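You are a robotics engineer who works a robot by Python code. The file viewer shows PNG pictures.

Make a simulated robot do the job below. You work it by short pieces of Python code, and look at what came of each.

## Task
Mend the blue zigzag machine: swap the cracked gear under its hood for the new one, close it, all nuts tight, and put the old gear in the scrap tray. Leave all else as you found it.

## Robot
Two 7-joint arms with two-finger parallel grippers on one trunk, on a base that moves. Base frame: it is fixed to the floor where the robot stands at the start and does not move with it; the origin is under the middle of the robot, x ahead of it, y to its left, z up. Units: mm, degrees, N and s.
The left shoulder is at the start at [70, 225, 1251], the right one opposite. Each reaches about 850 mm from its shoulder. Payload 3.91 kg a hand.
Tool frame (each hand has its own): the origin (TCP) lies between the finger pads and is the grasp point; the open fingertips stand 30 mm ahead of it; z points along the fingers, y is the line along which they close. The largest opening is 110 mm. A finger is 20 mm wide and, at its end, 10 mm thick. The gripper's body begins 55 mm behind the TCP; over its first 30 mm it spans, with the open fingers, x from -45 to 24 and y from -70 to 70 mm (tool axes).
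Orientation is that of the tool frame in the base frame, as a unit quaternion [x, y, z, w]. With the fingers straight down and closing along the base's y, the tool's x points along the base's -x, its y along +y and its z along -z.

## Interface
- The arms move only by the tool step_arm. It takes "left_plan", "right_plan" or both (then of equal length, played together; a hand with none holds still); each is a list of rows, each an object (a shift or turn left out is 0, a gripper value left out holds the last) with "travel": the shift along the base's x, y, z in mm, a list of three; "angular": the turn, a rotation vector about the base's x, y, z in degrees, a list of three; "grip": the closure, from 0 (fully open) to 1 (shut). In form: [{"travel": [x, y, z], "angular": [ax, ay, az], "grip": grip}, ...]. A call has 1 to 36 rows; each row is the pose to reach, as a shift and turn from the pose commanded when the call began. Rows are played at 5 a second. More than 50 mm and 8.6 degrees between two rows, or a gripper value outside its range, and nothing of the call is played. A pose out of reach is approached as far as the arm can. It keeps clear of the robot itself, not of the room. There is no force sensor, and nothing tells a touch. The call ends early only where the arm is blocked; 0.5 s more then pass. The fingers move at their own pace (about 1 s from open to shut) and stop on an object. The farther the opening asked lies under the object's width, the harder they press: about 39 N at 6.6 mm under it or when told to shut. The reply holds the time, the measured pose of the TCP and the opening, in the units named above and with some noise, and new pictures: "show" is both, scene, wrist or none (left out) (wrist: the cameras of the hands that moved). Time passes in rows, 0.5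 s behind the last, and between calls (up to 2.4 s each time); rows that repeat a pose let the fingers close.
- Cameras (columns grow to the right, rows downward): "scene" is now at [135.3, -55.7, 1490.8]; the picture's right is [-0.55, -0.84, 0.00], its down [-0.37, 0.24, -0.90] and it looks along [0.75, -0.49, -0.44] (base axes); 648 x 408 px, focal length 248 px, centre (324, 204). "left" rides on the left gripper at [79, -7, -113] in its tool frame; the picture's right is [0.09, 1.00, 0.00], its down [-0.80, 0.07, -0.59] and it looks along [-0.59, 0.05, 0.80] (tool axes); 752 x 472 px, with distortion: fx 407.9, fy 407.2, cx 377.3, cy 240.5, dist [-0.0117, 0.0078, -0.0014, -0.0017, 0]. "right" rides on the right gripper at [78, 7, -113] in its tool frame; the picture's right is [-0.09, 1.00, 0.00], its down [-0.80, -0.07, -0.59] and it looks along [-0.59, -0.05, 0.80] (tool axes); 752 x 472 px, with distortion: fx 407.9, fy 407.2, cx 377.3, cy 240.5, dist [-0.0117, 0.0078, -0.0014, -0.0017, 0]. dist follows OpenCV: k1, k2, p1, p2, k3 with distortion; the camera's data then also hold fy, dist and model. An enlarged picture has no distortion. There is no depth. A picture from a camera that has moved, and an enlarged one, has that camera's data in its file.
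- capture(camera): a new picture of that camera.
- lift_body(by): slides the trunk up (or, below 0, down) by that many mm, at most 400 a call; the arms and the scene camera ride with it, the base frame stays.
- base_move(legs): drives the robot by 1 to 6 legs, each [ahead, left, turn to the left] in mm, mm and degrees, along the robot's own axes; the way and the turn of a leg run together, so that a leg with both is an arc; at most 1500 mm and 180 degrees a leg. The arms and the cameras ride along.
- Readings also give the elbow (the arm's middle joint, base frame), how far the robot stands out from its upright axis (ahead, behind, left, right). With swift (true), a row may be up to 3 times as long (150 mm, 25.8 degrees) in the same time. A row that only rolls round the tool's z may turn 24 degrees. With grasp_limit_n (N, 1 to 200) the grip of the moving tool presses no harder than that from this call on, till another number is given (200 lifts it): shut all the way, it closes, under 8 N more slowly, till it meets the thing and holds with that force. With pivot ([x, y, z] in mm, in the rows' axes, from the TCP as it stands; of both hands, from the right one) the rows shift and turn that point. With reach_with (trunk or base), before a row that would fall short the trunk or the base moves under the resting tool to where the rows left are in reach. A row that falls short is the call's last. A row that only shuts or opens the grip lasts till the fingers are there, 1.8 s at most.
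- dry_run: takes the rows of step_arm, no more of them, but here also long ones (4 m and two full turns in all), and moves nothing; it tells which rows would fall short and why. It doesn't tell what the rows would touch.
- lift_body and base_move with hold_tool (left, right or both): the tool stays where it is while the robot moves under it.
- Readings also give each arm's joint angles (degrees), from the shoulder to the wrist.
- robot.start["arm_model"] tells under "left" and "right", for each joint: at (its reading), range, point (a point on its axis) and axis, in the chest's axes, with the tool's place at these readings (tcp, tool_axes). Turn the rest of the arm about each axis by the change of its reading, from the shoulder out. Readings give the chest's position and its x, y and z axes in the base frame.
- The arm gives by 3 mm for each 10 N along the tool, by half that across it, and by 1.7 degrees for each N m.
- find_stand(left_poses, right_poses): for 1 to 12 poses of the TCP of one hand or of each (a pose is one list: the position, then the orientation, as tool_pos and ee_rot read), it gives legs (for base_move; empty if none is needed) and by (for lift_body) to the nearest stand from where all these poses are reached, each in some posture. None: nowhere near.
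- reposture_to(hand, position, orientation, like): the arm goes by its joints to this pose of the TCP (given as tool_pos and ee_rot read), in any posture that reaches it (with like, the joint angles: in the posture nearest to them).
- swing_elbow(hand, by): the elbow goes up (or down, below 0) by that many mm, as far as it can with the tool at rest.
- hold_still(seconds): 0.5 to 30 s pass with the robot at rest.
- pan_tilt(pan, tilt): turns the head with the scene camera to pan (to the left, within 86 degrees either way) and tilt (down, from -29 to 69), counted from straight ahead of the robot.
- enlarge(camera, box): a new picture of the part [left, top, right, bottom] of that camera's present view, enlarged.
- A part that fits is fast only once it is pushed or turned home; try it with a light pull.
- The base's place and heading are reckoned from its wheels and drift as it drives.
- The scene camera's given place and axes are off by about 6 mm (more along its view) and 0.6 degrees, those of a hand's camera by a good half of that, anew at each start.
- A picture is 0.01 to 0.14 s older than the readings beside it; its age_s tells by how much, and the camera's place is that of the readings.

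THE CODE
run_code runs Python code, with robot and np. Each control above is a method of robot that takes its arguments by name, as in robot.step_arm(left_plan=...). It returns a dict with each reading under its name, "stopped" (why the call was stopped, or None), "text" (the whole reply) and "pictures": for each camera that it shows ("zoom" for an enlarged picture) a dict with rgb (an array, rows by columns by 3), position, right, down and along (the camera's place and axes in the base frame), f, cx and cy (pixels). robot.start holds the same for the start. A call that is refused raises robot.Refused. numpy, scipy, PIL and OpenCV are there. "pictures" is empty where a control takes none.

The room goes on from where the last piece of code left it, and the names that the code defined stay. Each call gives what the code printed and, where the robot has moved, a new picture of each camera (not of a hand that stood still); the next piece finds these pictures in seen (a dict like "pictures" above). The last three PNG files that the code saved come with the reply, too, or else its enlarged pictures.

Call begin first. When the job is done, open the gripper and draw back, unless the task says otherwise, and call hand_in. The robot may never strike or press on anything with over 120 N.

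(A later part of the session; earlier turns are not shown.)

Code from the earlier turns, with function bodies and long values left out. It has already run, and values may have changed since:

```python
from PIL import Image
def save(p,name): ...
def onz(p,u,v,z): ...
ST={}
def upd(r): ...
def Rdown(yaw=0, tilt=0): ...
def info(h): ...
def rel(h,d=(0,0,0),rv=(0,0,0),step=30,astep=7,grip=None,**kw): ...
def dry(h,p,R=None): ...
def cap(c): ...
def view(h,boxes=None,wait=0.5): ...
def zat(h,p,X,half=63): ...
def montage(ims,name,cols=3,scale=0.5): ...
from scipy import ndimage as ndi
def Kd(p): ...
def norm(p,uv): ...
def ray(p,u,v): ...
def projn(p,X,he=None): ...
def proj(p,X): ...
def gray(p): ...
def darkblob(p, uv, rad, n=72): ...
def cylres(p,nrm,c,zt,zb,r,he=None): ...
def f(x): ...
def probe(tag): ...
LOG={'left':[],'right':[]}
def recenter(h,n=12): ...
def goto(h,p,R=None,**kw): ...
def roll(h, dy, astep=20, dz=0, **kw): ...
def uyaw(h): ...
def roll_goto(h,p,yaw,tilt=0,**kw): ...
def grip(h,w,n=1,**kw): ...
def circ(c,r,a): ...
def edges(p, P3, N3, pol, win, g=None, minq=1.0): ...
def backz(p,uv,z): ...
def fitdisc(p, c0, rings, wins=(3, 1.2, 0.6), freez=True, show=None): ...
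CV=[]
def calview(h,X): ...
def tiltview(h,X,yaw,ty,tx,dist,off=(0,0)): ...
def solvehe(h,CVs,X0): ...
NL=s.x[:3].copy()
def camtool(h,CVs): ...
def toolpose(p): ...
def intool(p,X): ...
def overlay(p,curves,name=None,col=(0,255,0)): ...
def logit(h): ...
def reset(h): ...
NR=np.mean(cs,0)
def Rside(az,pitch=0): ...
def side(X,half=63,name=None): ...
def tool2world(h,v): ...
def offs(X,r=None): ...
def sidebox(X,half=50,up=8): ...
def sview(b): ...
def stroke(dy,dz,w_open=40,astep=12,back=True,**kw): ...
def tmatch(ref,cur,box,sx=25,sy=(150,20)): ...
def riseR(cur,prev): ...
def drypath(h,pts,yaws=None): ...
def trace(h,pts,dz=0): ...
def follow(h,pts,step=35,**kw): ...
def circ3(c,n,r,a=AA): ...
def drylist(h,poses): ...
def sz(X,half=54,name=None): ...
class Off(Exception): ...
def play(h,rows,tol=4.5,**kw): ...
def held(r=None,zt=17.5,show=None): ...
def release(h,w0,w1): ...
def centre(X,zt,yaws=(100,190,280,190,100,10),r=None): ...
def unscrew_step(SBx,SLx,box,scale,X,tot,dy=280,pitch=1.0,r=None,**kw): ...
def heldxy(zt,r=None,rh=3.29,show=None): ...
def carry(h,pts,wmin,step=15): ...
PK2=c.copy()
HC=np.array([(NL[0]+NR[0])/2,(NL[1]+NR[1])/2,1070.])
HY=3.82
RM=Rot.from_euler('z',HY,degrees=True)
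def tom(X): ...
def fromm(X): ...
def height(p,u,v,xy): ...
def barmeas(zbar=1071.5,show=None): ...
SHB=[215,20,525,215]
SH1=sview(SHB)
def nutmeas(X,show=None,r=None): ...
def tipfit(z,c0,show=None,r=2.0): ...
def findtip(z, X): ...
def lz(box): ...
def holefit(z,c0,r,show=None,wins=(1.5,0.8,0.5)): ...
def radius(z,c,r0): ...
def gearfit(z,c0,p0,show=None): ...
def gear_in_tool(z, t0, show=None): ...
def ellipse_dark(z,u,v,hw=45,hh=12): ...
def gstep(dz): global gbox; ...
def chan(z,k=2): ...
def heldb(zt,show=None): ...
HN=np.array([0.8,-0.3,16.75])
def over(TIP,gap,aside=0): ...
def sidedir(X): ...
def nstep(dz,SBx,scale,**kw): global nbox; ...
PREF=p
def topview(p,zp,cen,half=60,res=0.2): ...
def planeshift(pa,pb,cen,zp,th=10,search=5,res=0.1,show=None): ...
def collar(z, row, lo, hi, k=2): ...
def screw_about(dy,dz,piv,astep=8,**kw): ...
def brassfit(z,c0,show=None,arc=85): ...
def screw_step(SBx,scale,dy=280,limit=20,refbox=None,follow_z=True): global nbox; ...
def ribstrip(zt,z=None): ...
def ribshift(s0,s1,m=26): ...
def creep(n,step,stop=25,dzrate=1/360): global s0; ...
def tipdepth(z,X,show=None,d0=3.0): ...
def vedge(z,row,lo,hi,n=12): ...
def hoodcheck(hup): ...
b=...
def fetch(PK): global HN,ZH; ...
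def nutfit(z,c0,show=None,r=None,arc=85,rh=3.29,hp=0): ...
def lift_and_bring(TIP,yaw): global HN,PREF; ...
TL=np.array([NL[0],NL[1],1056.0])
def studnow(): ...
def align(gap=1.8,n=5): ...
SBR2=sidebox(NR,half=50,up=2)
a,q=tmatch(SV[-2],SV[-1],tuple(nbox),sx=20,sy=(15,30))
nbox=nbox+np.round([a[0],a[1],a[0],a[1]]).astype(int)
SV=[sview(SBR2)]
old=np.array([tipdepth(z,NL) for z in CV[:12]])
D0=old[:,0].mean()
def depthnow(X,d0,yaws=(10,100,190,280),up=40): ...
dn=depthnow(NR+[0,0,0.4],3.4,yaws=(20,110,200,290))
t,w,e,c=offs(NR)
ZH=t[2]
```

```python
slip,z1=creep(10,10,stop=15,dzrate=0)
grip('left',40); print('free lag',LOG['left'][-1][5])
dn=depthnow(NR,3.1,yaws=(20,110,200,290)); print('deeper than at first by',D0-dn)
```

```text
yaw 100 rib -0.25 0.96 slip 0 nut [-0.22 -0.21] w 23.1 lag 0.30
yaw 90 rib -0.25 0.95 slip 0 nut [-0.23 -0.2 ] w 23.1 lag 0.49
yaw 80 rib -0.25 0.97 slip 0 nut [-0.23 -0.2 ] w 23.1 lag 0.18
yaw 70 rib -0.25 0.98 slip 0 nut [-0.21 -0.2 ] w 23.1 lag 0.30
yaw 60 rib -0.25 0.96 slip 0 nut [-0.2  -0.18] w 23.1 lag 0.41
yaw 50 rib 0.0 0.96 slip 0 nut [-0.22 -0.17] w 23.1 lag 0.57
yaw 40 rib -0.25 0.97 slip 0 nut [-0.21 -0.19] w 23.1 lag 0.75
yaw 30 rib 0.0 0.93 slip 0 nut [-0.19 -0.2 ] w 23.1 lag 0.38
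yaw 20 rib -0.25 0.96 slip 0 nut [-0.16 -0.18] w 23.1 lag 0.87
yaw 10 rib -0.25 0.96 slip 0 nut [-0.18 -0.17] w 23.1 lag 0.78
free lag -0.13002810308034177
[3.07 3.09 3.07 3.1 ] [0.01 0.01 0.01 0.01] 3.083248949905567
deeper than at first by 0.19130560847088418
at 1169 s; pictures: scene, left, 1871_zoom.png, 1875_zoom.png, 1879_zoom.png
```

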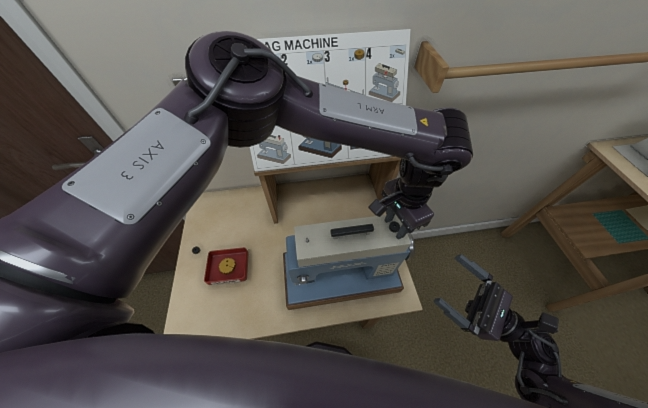

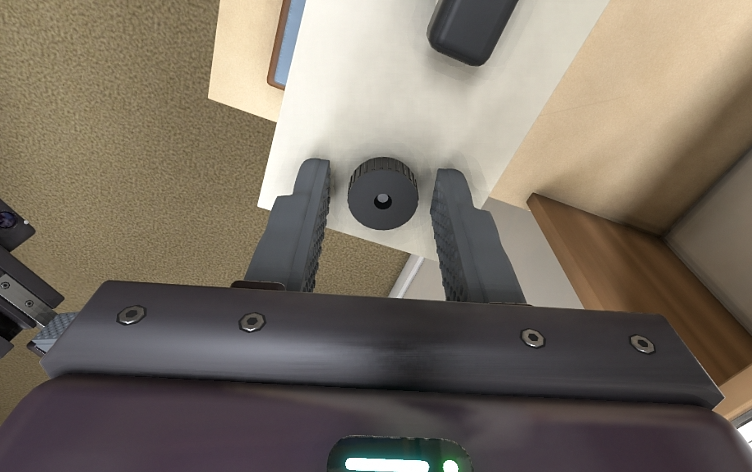

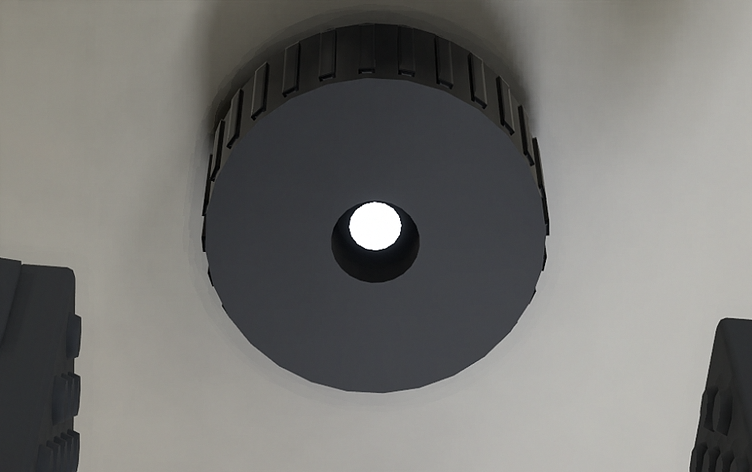

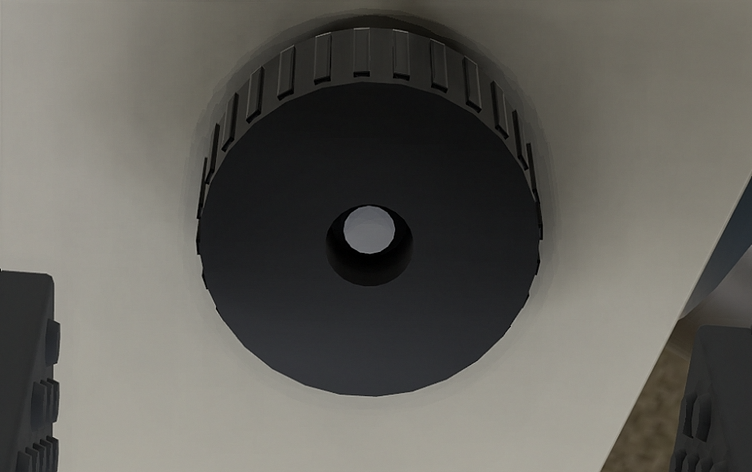

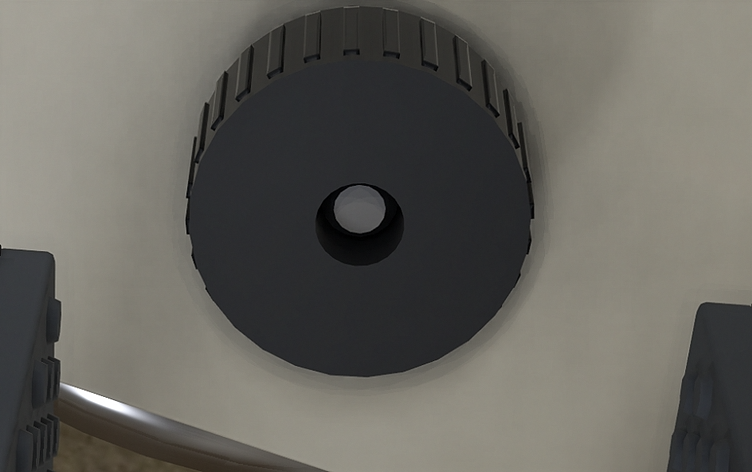

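```python
rel('left',(0,0,45),step=12); grip('left',42)
roll('left',235-uyaw('left'))
fetch(PK2)
sh=[]; c,t,e,z=nutmeas(PK2,sh); Image.fromarray(sh[0]).save('b.png')
assert np.abs(t[:2]).max()<1.3 and 15<t[2]<18.5
z=lift_and_bring(TL,245); save(z,'a.png')
```

```text
[-1.27 -0.66 42.  ] [ -1.27  -0.66 -42.  ] 0.039001585544365946 [1021.02 -125.24  774.44]
[ 0.    0.39 26.71] [  0.32  -0.22 -26.71] 0.03481114974889854 [1021.55 -125.55  774.09]
[ 0.34 -0.31 16.91] [ -0.06   0.46 -16.91] 0.03601570765221229 [1020.93 -126.75  773.87]
25.1
(array([-0.42, -0.17, 16.91]), np.float64(0.023), 25.0)
[ 955. -200.  875.] 25.0 [73.7, 68.6, -123.3, 88.7, -41.3, -4.8, -0.3]
[ 945. -300.  950.] 25.0 [80.5, 66.9, -116.1, 105.0, -56.8, -12.0, 15.3]
[ 940. -350. 1030.] 25.0 [91.1, 64.8, -112.4, 115.2, -70.1, -8.5, 28.9]
[ 935. -400. 1105.] 25.0 [106.5, 56.9, -116.0, 120.7, -74.9, 1.6, 42.0]
[ 915. -470. 1125.] 25.0 [111.0, 42.8, -116.5, 121.4, -71.8, 6.9, 56.2]
[ 894. -502. 1128.] 25.0 [109.6, 36.9, -113.2, 122.3, -72.2, 7.3, 63.4]
left p [ 880.9 -547.3 1095.1] yaw -115.1 z [-0.2  0. ] w 25.0 q [106.1, 25.9, -115.9, 116.6, -67.0, 4.9, 78.5] elb [905.4, -282.1, 1470.7] stop None
(array([-0.43, -0.19, 16.91]), np.float64(0.021), 25.0)
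[375.44 235.99]
at 1204 s; pictures: scene, left, b.png, a.png
```

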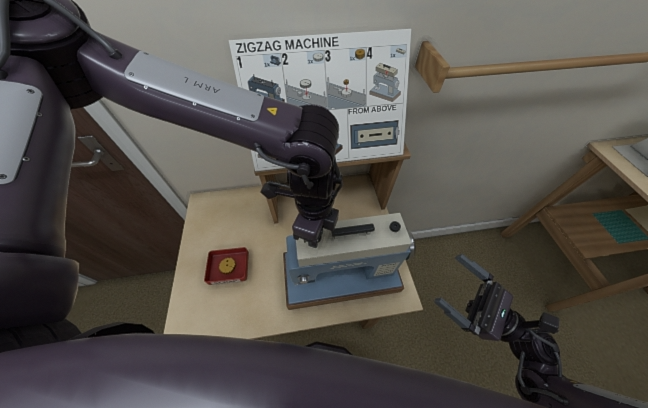

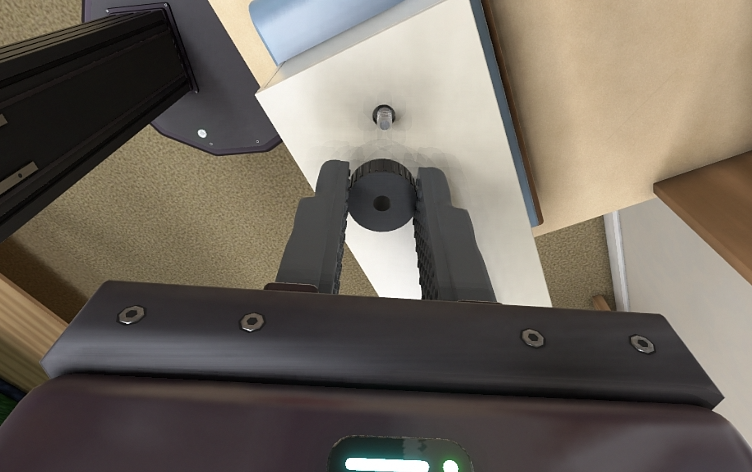

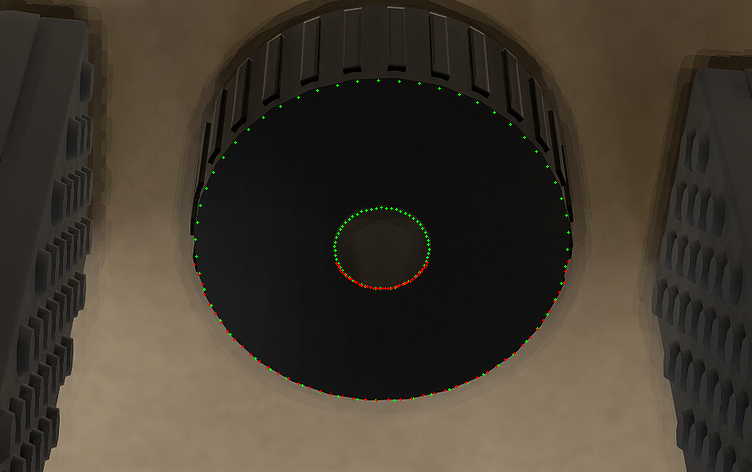

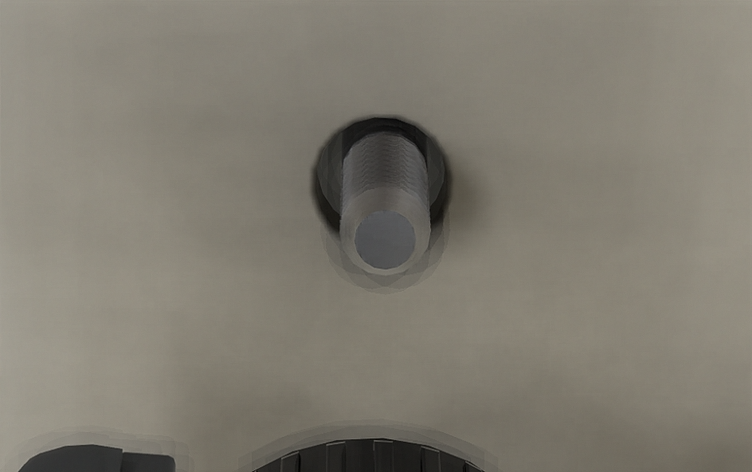

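```python
CREF,e=tipfit(z,onz(z,385,240,1056.)); print(CREF,e)
LM=onz(PREF,256,95,1043.); print(LM,tom(LM))
align(gap=2.5)
studnow()
SBL2=sidebox(NL,half=40,up=2); SV=[sview(SBL2)]; save(SV[0],'a.png')
```

```text
[ 891.18 -527.83 1056.  ] 0.019893602954990763
[ 845.11 -502.59 1043.  ] [ -43.83  135.92 1043.  ]
shift [0. 0. 0.] 1.0 stud [21.4  -0.87 39.67] err [21.82 -0.7 ] gap 6.8
shift [-1.7 -0.7  0. ] 0.73 stud [-0.97 -0.69 35.96] err [-0.56 -0.52] gap 3.1
shift [-0.9  0.   0. ] 0.71 stud [-0.46  0.16 35.33] err [-0.04  0.33] gap 2.4
shift [-0.9  0.1  0. ] 0.72 stud [-0.37  0.1  35.32] err [0.05 0.27] gap 2.4
at 1209 s; pictures: scene, left, a.png
```

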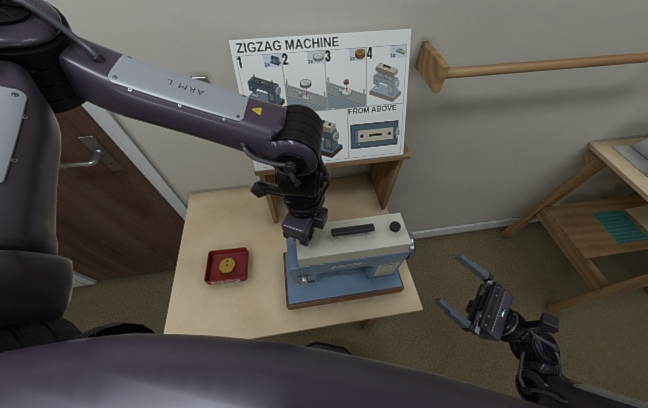

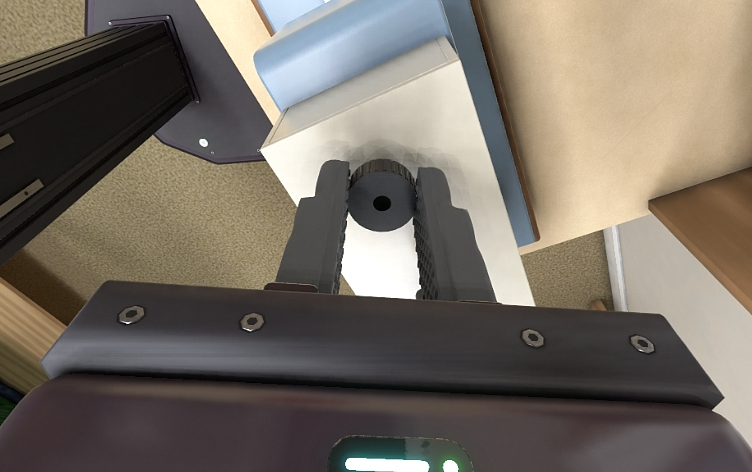

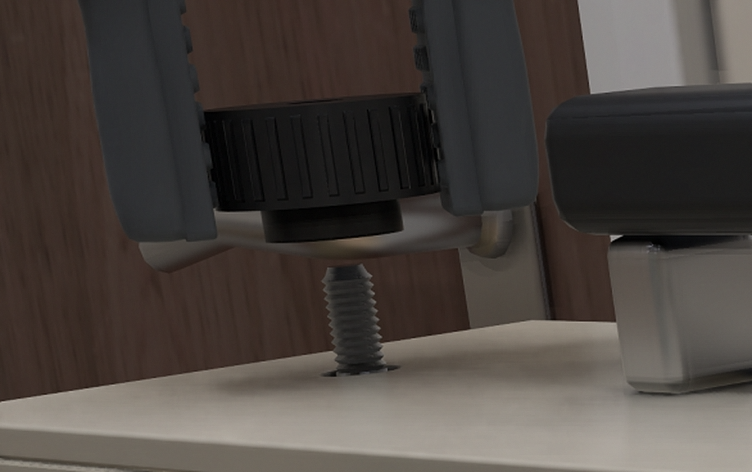

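```python
def hoodedges(p):
    out=[]
    for P,N,ax,pol in (([[-44,y,1043] for y in np.linspace(112,132,14)],[-1,0,0],0,-1),([[x,137,1043] for x in np.linspace(-38,25,24)],[0,1,0],1,-1),([[44,y,1043] for y in np.linspace(95,125,14)],[1,0,0],0,-1)):
        P=np.array([fromm(x) for x in P]); e,i=edges(p,P,np.tile(RM.apply(N),(len(P),1)),pol,2.5,ndi.gaussian_filter(gray(p),0.7),minq=0.5)
        m=np.array([tom(x) for x in backz(p,e,1043.)])[:,ax]; out.append((np.median(m),np.std(m)))
    return np.array(out)
E0=hoodedges(PREF); print(E0.T)
def studnow():
    q=view('left'); E=hoodedges(q)[:,0]-E0[:,0]; s1=RM.apply([(E[0]+E[2])/2,E[1],0]); t=intool(q,CREF+s1); print('edges',E,'stud',t,'err',t[:2]-HN[:2],'gap %.1f'%(t[2]-HN[2]-16)); return t
studnow()
align(gap=1.8); studnow()
SV=[sview(SBL2)]; save(SV[0],'a.png')
```

```text
[[-44.48 136.3   44.24]
 [  0.04   0.09   0.05]]
edges [-0.85  0.02 -0.55] stud [-0.4   0.33 35.32] err [0.02 0.5 ] gap 2.4
edges [-0.85  0.   -0.55] stud [-0.42  0.34 35.32] err [0.   0.51] gap 2.4
edges [-0.85  0.02 -0.54] stud [-0.4   0.34 35.32] err [0.02 0.51] gap 2.4
edges [-1.34 -0.79 -0.69] stud [-0.61 -0.74 36.26] err [-0.19 -0.57] gap 3.4
edges [-1.05 -0.13 -0.27] stud [-0.46 -0.83 34.84] err [-0.04 -0.66] gap 1.9
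edges [-1.64  0.1  -1.17] stud [-0.47  0.15 33.9 ] err [-0.05  0.32] gap 1.0
edges [-1.65  0.07 -1.16] stud [-0.5   0.16 33.91] err [-0.08  0.32] gap 1.0
at 1214 s; pictures: scene, a.png
```

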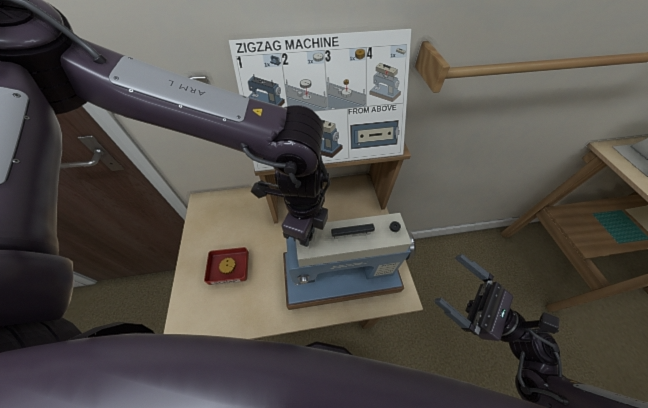

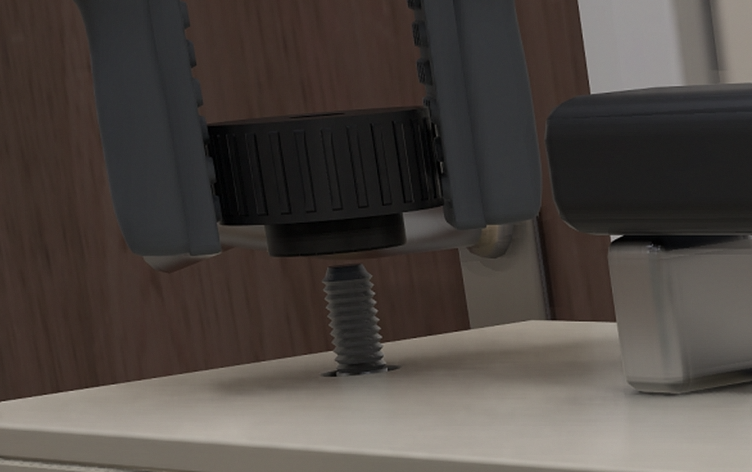

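```python
nbox=np.array([245,122,410,215]); tt_=0; cc=0
rel('left',0.3*sidedir(TL))
for dz in (3.5,2.5,2.5,1.8,1.2,1.0):
    m=nstep(dz,SBL2,8.9); tt_+=m; cc+=dz
    if cc-tt_>1.4: break
print(tt_,cc); save(SV[-1],'a.png'); print(heldb(ZH))
```

```text
cmd 3.5 moved 3.19 side 0.70 q 0.91 err [ 0.41 -0.76 -0.19]
cmd 2.5 moved 3.03 side 0.21 q 0.92 err [ 0.71  0.64 -0.39]
cmd 2.5 moved 2.57 side 0.60 q 0.91 err [ 1.81 -0.06 -0.09]
cmd 1.8 moved 1.30 side 0.54 q 0.91 err [ 1.71 -0.06  1.81]
cmd 1.2 moved -0.03 side -0.12 q 0.95 err [ 1.71 -0.06  3.01]
10.061202350208598 11.5
(array([-0.38, -0.19, 16.91]), np.float64(0.022), 25.0)
at 1218 s; pictures: scene, left, a.png
```

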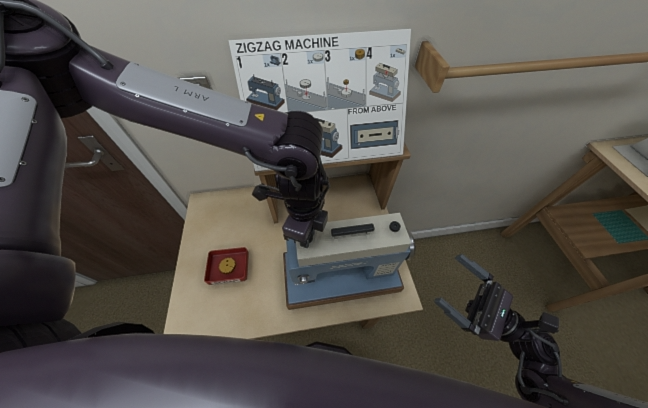

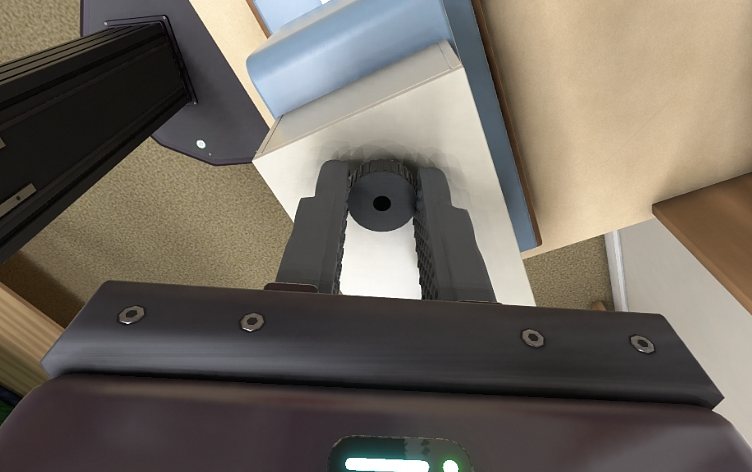

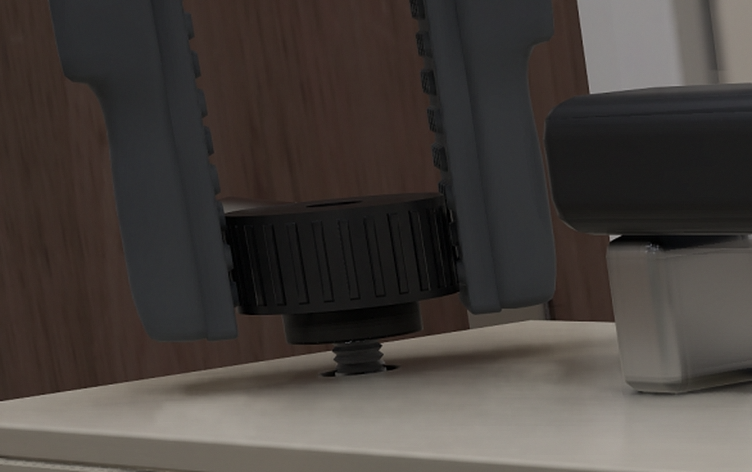

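```python
rel('left',(0,0,0.3))
screw_about(-235,-0.65,[-0.4,-0.2]); info('left')
grip('left',40); rel('left',(0,0,1.3))
nbox=np.array([270,290,385,345]); SV.append(sview(SBL2)); a,q=tmatch(SV[-2],SV[-1],tuple(nbox),sx=20,sy=(15,30)); print(a/8.9,q)
c=centre(NL+[0,0,3.6],17.0,yaws=(10,100,190,280,190,100,10))
SV=[sview(SBL2)]; nbox=np.array([250,208,375,240])
for k in range(4):
    d=screw_step(SBL2,8.9,refbox=(615,245,750,390))
    if d<0.3: break
montage([s['rgb'] for s in SV[-4:]],'a.png',cols=2,scale=0.8)
dn=depthnow(NL+[0,0,0.3],3.55,yaws=(20,110,200,290)); print('to go, degrees:',(dn-D0)*360)
```

```text
left p [ 890.7 -526.5 1079. ] yaw 9.8 z [0.5 0. ] w 25.0 q [117.5, 21.5, -132.7, 119.0, -50.8, 7.8, -154.4] elb [893.2, -298.9, 1520.6] stop None
[-0.55  0.9 ] 0.70481896
10 [-2.07 -0.88 16.66] [  2.19  -0.51 -16.66] [ 892.62 -527.02 1062.73] 0.032
100 [ 0.   -1.23 16.15] [  1.21   0.21 -16.15] [ 890.48 -526.68 1061.86] 0.034
190 [ 0.34  0.13 16.94] [  0.36  -0.07 -16.94] [ 890.99 -527.81 1063.92] 0.031
280 [-0.86  0.86 16.68] [  0.99  -0.69 -16.68] [ 890.79 -528.21 1062.05] 0.038
190 [ 0.47  1.04 16.75] [  0.64  -0.95 -16.75] [ 891.44 -527.26 1062.92] 0.037
100 [-0.03 -1.66 16.14] [  1.63   0.32 -16.14] [ 891.39 -527.01 1062.34] 0.034
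10 [-1.07 -0.94 16.66] [  1.22  -0.74 -16.66] [ 891.63 -527.78 1061.54] 0.033
median [  -0.03   -0.88   16.66    1.21   -0.51  -16.66  891.39 -527.26 1062.34]
down 0.79 side -0.10 q 0.95 ref [2.   2.03] w 24.2 23.6 err [-0.52  1.4  -0.3   0.25 -0.21 -0.02]
down 0.85 side -0.45 q 0.83 ref [-2.13 -0.84] w 24.5 23.3 err [ 0.98 -0.1   0.17  0.13 -0.22 -0.36]
down 0.75 side 0.17 q 0.93 ref [-0.72 -1.15] w 24.4 23.4 err [ 1.08  1.3   0.85  0.13 -0.22 -0.24]
down 0.76 side 0.09 q 0.92 ref [-0.94 -1.03] w 24.7 23.5 err [ 1.18  0.8   0.43  0.13 -0.22 -0.13]
[3.51 3.5  3.5  3.52] [0.01 0.01 0.01 0.01] 3.5069127535405755
to go, degrees: 83.64895025908481
at 1295 s; pictures: scene, left, a.png
```

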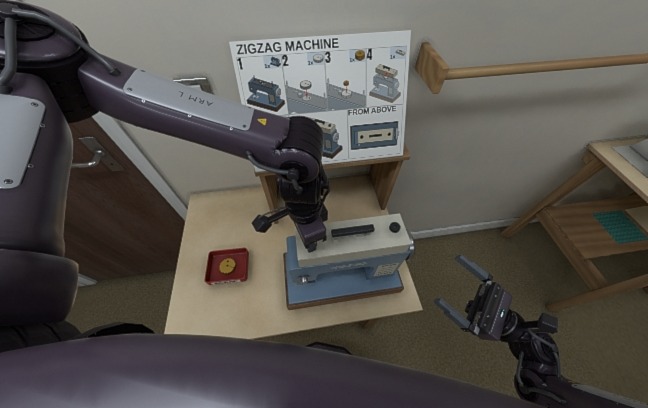

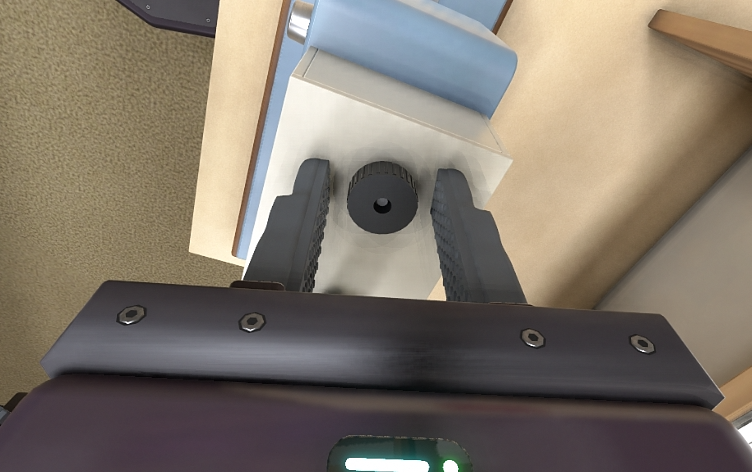

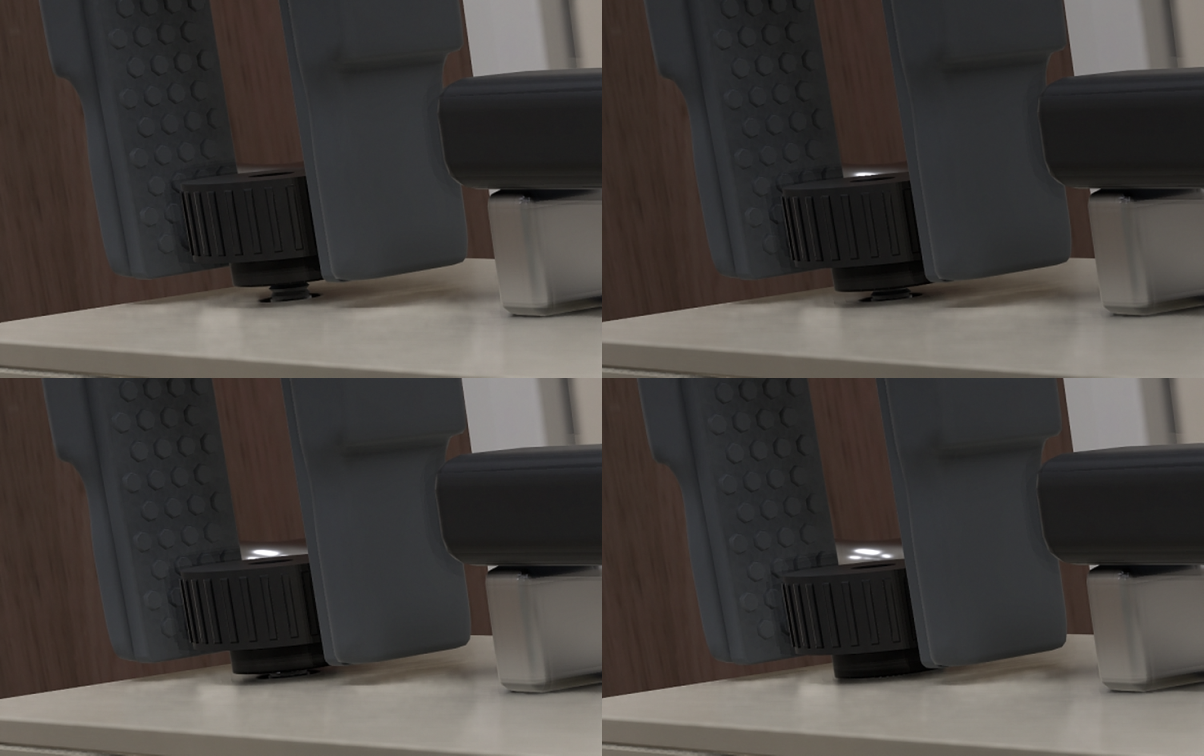

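```python
t,w,e,c=offs(NL); print(t,w,c,e); rel('left',w*[0.6,0.6,0]+[0,0,np.clip(17-t[2],-1,1)]); t,w,e,c=offs(NL); print(t,LOG['left'][-1]); ZH=t[2]
grip('left',0,grasp_limit_n=200); print(ST['left_width'])
s0,c0_,z0_=ribstrip(ZH)
slip,z1=creep(9,10,stop=22); slip,z1=creep(16,10,stop=22,dzrate=0)
grip('left',40); print('free lag',LOG['left'][-1][5])
dn=depthnow(NL,3.1,yaws=(20,110,200,290)); print('deeper than at first by',D0-dn)
```

```text
[-0.73  0.26 16.07] [  0.5   -0.6  -16.07] [ 889.95 -528.04 1060.44] 0.035721639947757566
[ 0.62  0.25 16.9 ] [ 0.18  0.36 -0.6   0.16  0.03 -0.21]
24.1
yaw 280 rib -0.25 0.99 slip 0 nut [ 0.28 -0.21] w 24.1 lag -0.34
yaw 270 rib 0.0 0.97 slip 0 nut [ 0.3  -0.21] w 24.1 lag -0.00
yaw 260 rib -0.25 0.98 slip 0 nut [ 0.31 -0.2 ] w 24.0 lag 0.18
yaw 250 rib -0.5 0.99 slip 0 nut [ 0.3  -0.19] w 24.0 lag -0.20
yaw 240 rib 0.0 0.98 slip 0 nut [ 0.31 -0.23] w 24.0 lag 0.16
yaw 230 rib -0.25 0.95 slip 0 nut [ 0.32 -0.22] w 24.0 lag 0.31
yaw 220 rib 0.0 0.97 slip 0 nut [ 0.33 -0.22] w 24.0 lag 0.13
yaw 210 rib -0.75 0.97 slip 0 nut [ 0.29 -0.22] w 23.8 lag -0.34
yaw 200 rib -0.25 0.96 slip 0 nut [ 0.28 -0.21] w 23.8 lag -0.08
yaw 190 rib -6.5 0.9 slip 6.5 nut [ 0.47 -0.22] w 23.1 lag -0.13
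yaw 180 rib -0.25 0.97 slip 6.5 nut [ 0.44 -0.22] w 23.1 lag -0.11
yaw 170 rib -0.25 0.98 slip 6.5 nut [ 0.42 -0.21] w 23.1 lag 0.02
yaw 160 rib -0.25 0.94 slip 6.5 nut [ 0.42 -0.2 ] w 23.0 lag -0.04
yaw 150 rib -0.25 0.99 slip 6.5 nut [ 0.41 -0.21] w 23.0 lag 0.09
yaw 140 rib 0.0 0.95 slip 6.5 nut [ 0.4  -0.24] w 23.0 lag 0.38
yaw 130 rib 0.0 0.98 slip 6.5 nut [ 0.38 -0.25] w 23.0 lag 0.46
yaw 120 rib -0.5 0.98 slip 6.5 nut [ 0.35 -0.23] w 23.0 lag 0.25
yaw 110 rib -0.25 0.96 slip 6.5 nut [ 0.37 -0.22] w 23.0 lag 0.62
yaw 100 rib -0.25 0.98 slip 6.5 nut [ 0.36 -0.21] w 23.0 lag 0.30
yaw 90 rib -0.25 0.98 slip 6.5 nut [ 0.36 -0.2 ] w 23.0 lag 0.49
yaw 80 rib -0.25 0.99 slip 6.5 nut [ 0.35 -0.2 ] w 23.0 lag 0.51
yaw 70 rib 0.0 0.98 slip 6.5 nut [ 0.34 -0.21] w 23.0 lag 0.78
yaw 60 rib -0.25 0.97 slip 6.5 nut [ 0.35 -0.2 ] w 23.0 lag 0.51
yaw 50 rib -0.25 0.99 slip 6.5 nut [ 0.32 -0.21] w 23.0 lag 0.82
yaw 40 rib -0.25 0.98 slip 6.5 nut [ 0.33 -0.21] w 23.1 lag 0.60
free lag -0.2296690061144948
[3.07 3.07 3.06 3.09] [0.01 0.01 0.01 0.01] 3.0717538252943086
deeper than at first by 0.20280073308214241
at 1336 s; pictures: scene, 2175_zoom.png, 2179_zoom.png, 2183_zoom.png
```

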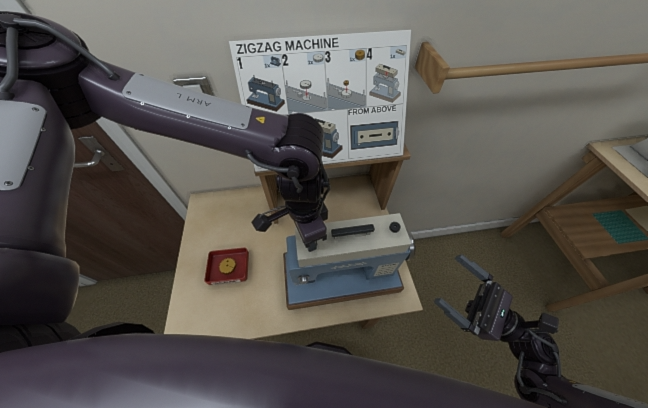

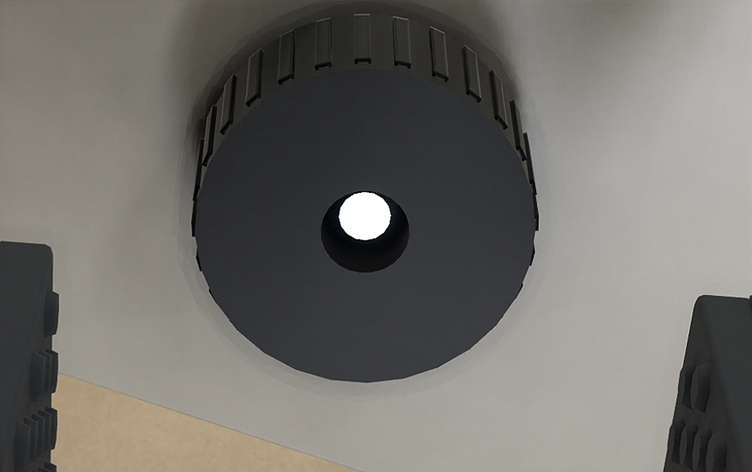

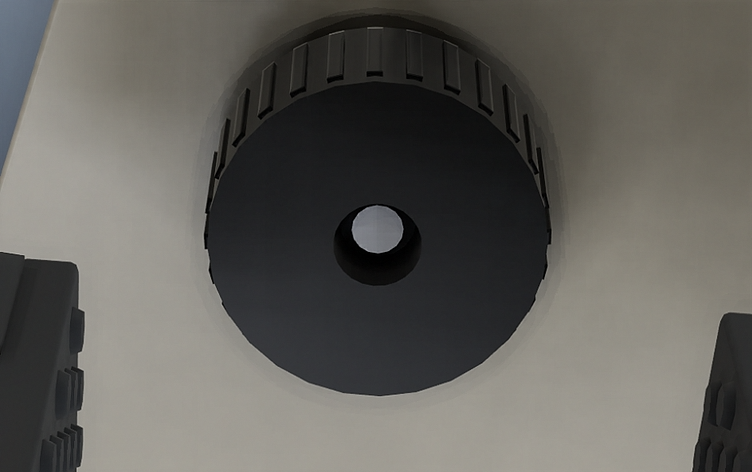

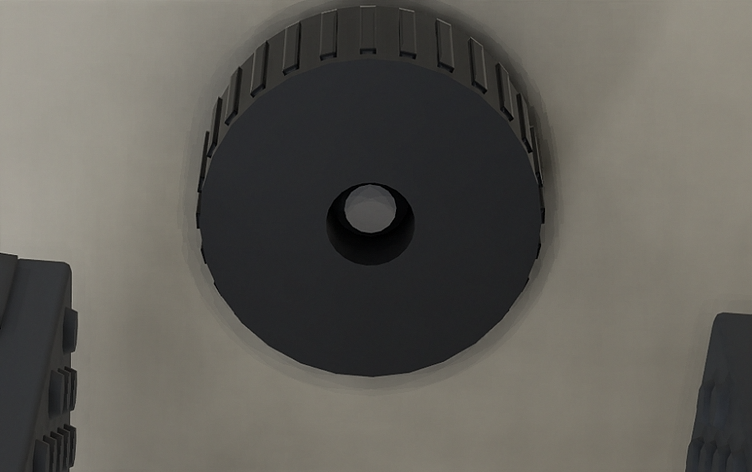

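```python
rel('left',(0,0,55),step=12)
goto('left',NR+[0,0,70],step=25); goto('left',NR+[0,0,57],step=10)
dn=depthnow(NR,3.1,yaws=(290,200,110,20),up=0.01); print('right nut deeper than at first by',D0-dn)
goto('left',HC+[0,0,60],step=25); roll('left',270+HY-uyaw('left')); grip('left',40)
goto('left',HC+[0,0,8],Rdown(270+HY),step=10)
m,_=barmeas(); print(m); rel('left',tool2world('left',[0,m['y']*0.8,0]))
grip('left',0,grasp_limit_n=12); print(ST['left_width']); a=sview(SHB)
rel('left',(0,0,3),step=1); b=sview(SHB); print(LOG['left'][-1])
for n,bx in dict(hoodR=(640,265,700,310),hoodL=(20,275,80,330),bodyR=(675,420,715,468),bodyL=(25,385,80,420),finger=(205,60,270,130)).items(): print(n,tmatch(a,b,bx,sx=10,sy=(15,3)),tmatch(SH1,b,bx,sx=10,sy=(15,3)))
rel('left',(0,0,-2.5),step=1.5); release('left',17,50); rel('left',(0,0,70),step=12)
save(b,'a.png')
```

```text
Traceback (most recent call last):
  File "code116", line 4, in <module>
    dn=depthnow(NR,3.1,yaws=(290,200,110,20),up=0.01); print('right nut deeper than at first by',D0-dn)
  File "code107", line 7, in depthnow
    roll('left',yaw-uyaw('left')); p=view('left'); z=zat('left',p,X); out.append(tipdepth(z,X,d0=d0))
    ~~~~^^^^^^^^^^^^^^^^^^^^^^^^^
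  File "code19", line 29, in roll
    return r
           ^
UnboundLocalError: cannot access local variable 'r' where it is not associated with a value
at 1341 s; pictures: scene, left
```

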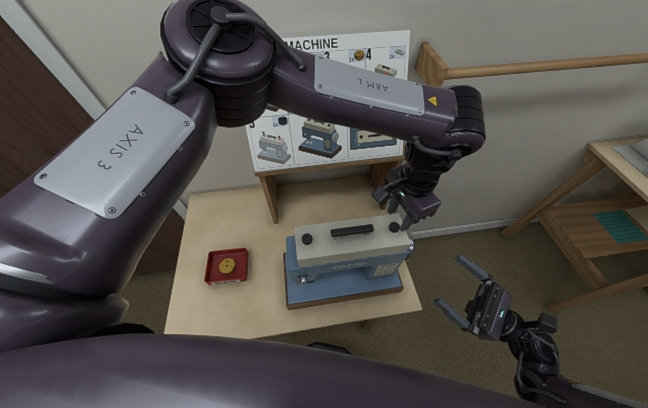

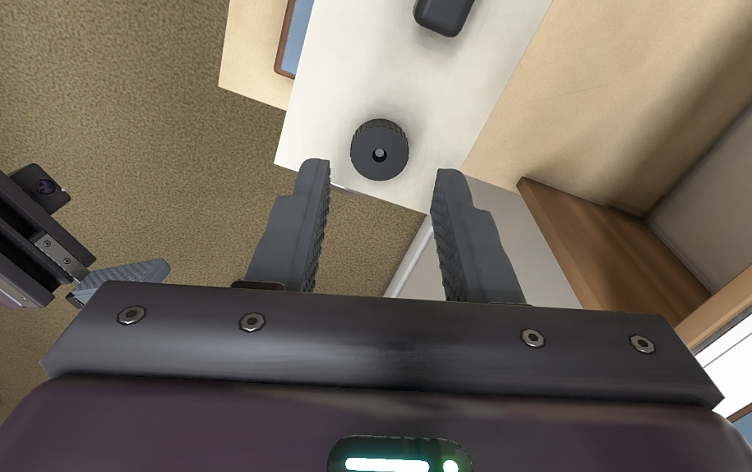

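```python
dn=depthnow(NR,3.1,yaws=(285,200,110,20),up=0.01); print('right nut deeper than at first by',D0-dn)
rel('left',(0,0,15)); goto('left',HC+[0,0,60],step=25); roll('left',270+HY-uyaw('left')); grip('left',40)
goto('left',HC+[0,0,8],Rdown(270+HY),step=10)
m,_=barmeas(); print(m); rel('left',tool2world('left',[0,m['y']*0.8,0]))
grip('left',0,grasp_limit_n=12); print(ST['left_width']); a=sview(SHB)
rel('left',(0,0,3),step=1); b=sview(SHB); print(LOG['left'][-1])
for n,bx in dict(hoodR=(640,265,700,310),hoodL=(20,275,80,330),bodyR=(675,420,715,468),bodyL=(25,385,80,420),finger=(205,60,270,130)).items(): print(n,tmatch(a,b,bx,sx=10,sy=(15,3)),tmatch(SH1,b,bx,sx=10,sy=(15,3)))
rel('left',(0,0,-2.5),step=1.5); release('left',17,50); rel('left',(0,0,70),step=12)
save(b,'a.png')
```

```text
[3.1  3.07 3.08 3.09] [0.01 0.01 0.01 0.01] 3.087402988762392
right nut deeper than at first by 0.1871515696140591
{'y': np.float64(-1.58), 'ang': np.float64(0.03), 'w': np.float64(17.85)}
18.1
[ 0.36  0.82 -2.5   0.   -0.   -0.17]
hoodR (array([-1.02, -0.12]), np.float32(0.9929612)) (array([0.77, 0.14]), np.float32(0.98716563))
hoodL (array([-0.81, -0.03]), np.float32(0.99585724)) (array([-0.15,  0.14]), np.float32(0.98465455))
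bodyR (array([-0.9 , -0.11]), np.float32(0.97591823)) (array([-0.71, -0.05]), np.float32(0.95137715))
bodyL (array([-0.33,  0.04]), np.float32(0.9841543)) (array([-0.1 ,  0.06]), np.float32(0.99335146))
finger (array([-0.91, -0.14]), np.float32(0.99439454)) (array([-3.72, -7.03]), np.float32(0.9642116))
at 1365 s; pictures: scene, left, a.png
```

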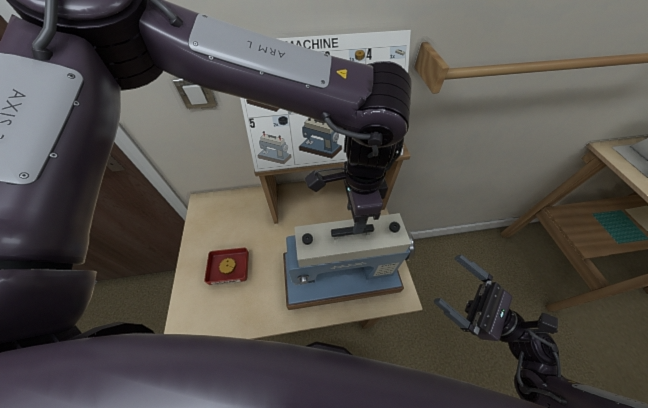

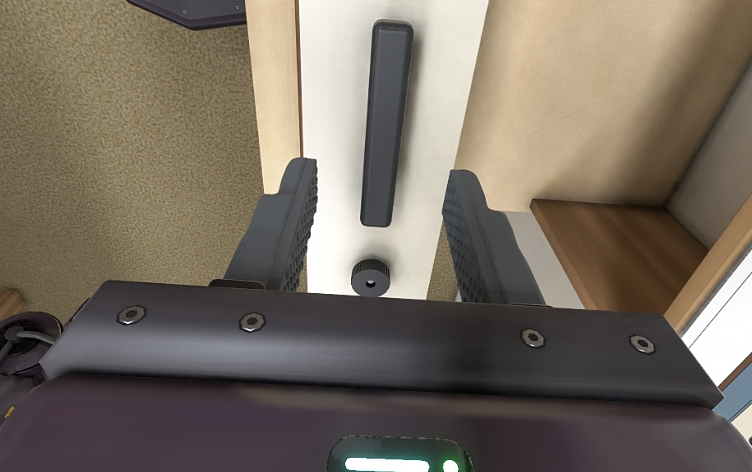

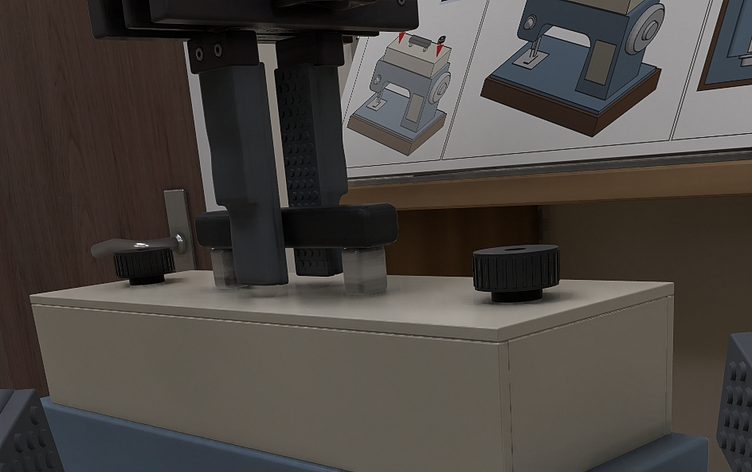

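```python
rel('left',(0,0,100),step=25); grip('left',110,grasp_limit_n=200)
print(dry('right',[690,-930,1110]))
reset('right'); goto('right',[690,-930,1110],step=25,tol=8)
r=upd(robot.base_move(legs=[[-200,0,0]])); print(r['text'])
r=upd(robot.pan_tilt(pan=12,tilt=42))
sc=cap('scene'); sc['hand']='scene'
save(zat('scene',sc,[920,-470,880],half=125),'a.png'); save(zat('scene',sc,[952,-245,770],half=40),'b.png')
```

```text
every row is in reach
time_s: 1371.0
left_tool_pos: [704.4, -581.0, 1251.0]
left_ee_rot: [0.683, 0.73, 0.001, 0.002]
left_width: 110.0
left_joint angles: [124.8, 12.5, -108.3, 103.0, -72.0, 30.5, 108.8]
left_elbow: [674.5, -291.0, 1572.6]
right_tool_pos: [499.6, -877.3, 1109.7]
right_ee_rot: [0.548, 0.246, 0.731, -0.324]
right_width: 110.0
right_joint angles: [-24.5, 72.0, -43.1, 85.3, 85.0, 72.7, -78.8]
right_elbow: [204.2, -968.6, 1305.7]
trunk travel left (down, up): [-901.0, 39.0]
robot x, y, heading: [296.5, -467.3, -15.4]
stands out: [491.0, 265.0, 330.0, 574.0]
chest position: [300.4, -470.7, 1406.2]
chest axes: [[0.9651, -0.2618, -0.0013], [0.2618, 0.9651, 0.0019], [0.0007, -0.0022, 1.0]]
head pan, tilt: [10.0, 55.0]
at 1372 s; pictures: scene, right, left, a.png, b.png
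```

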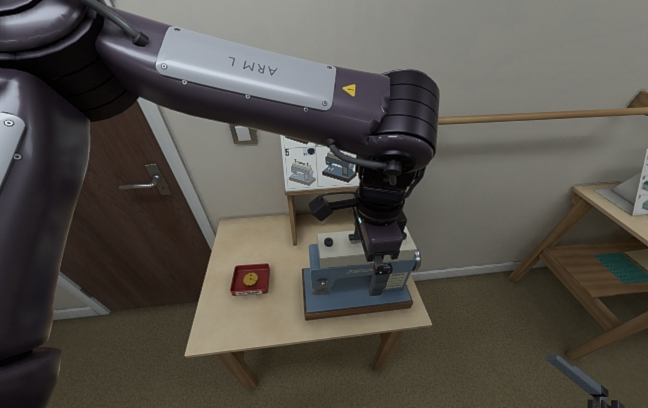

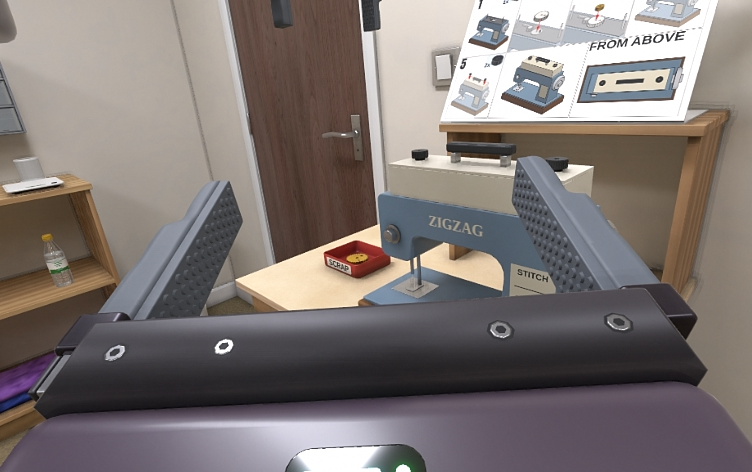

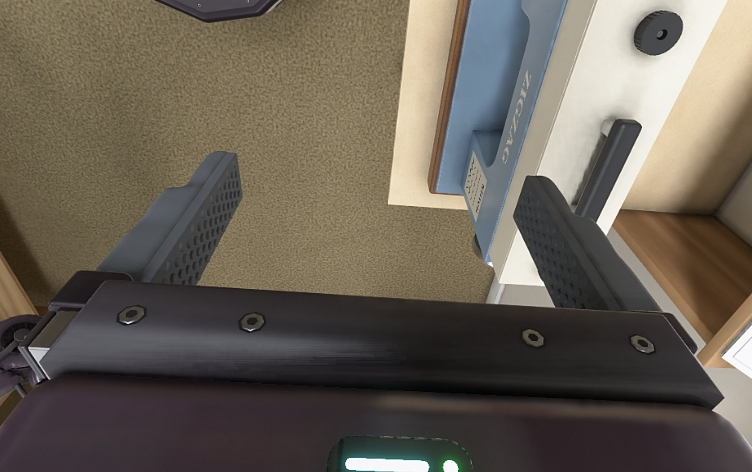

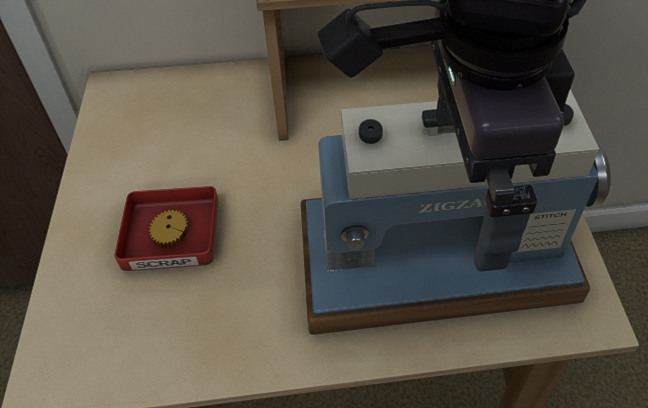

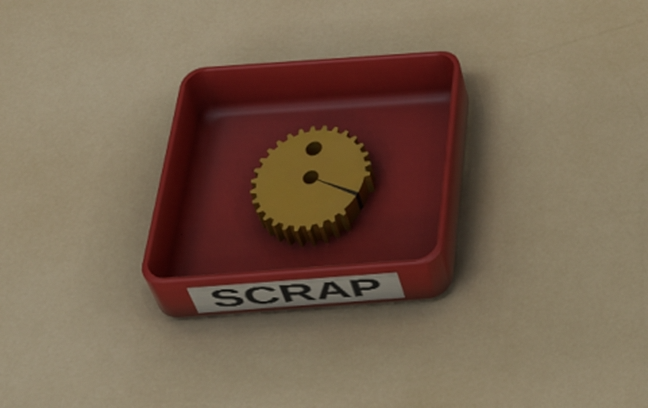

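Request:
hand_in()

```text
Handed in.
```

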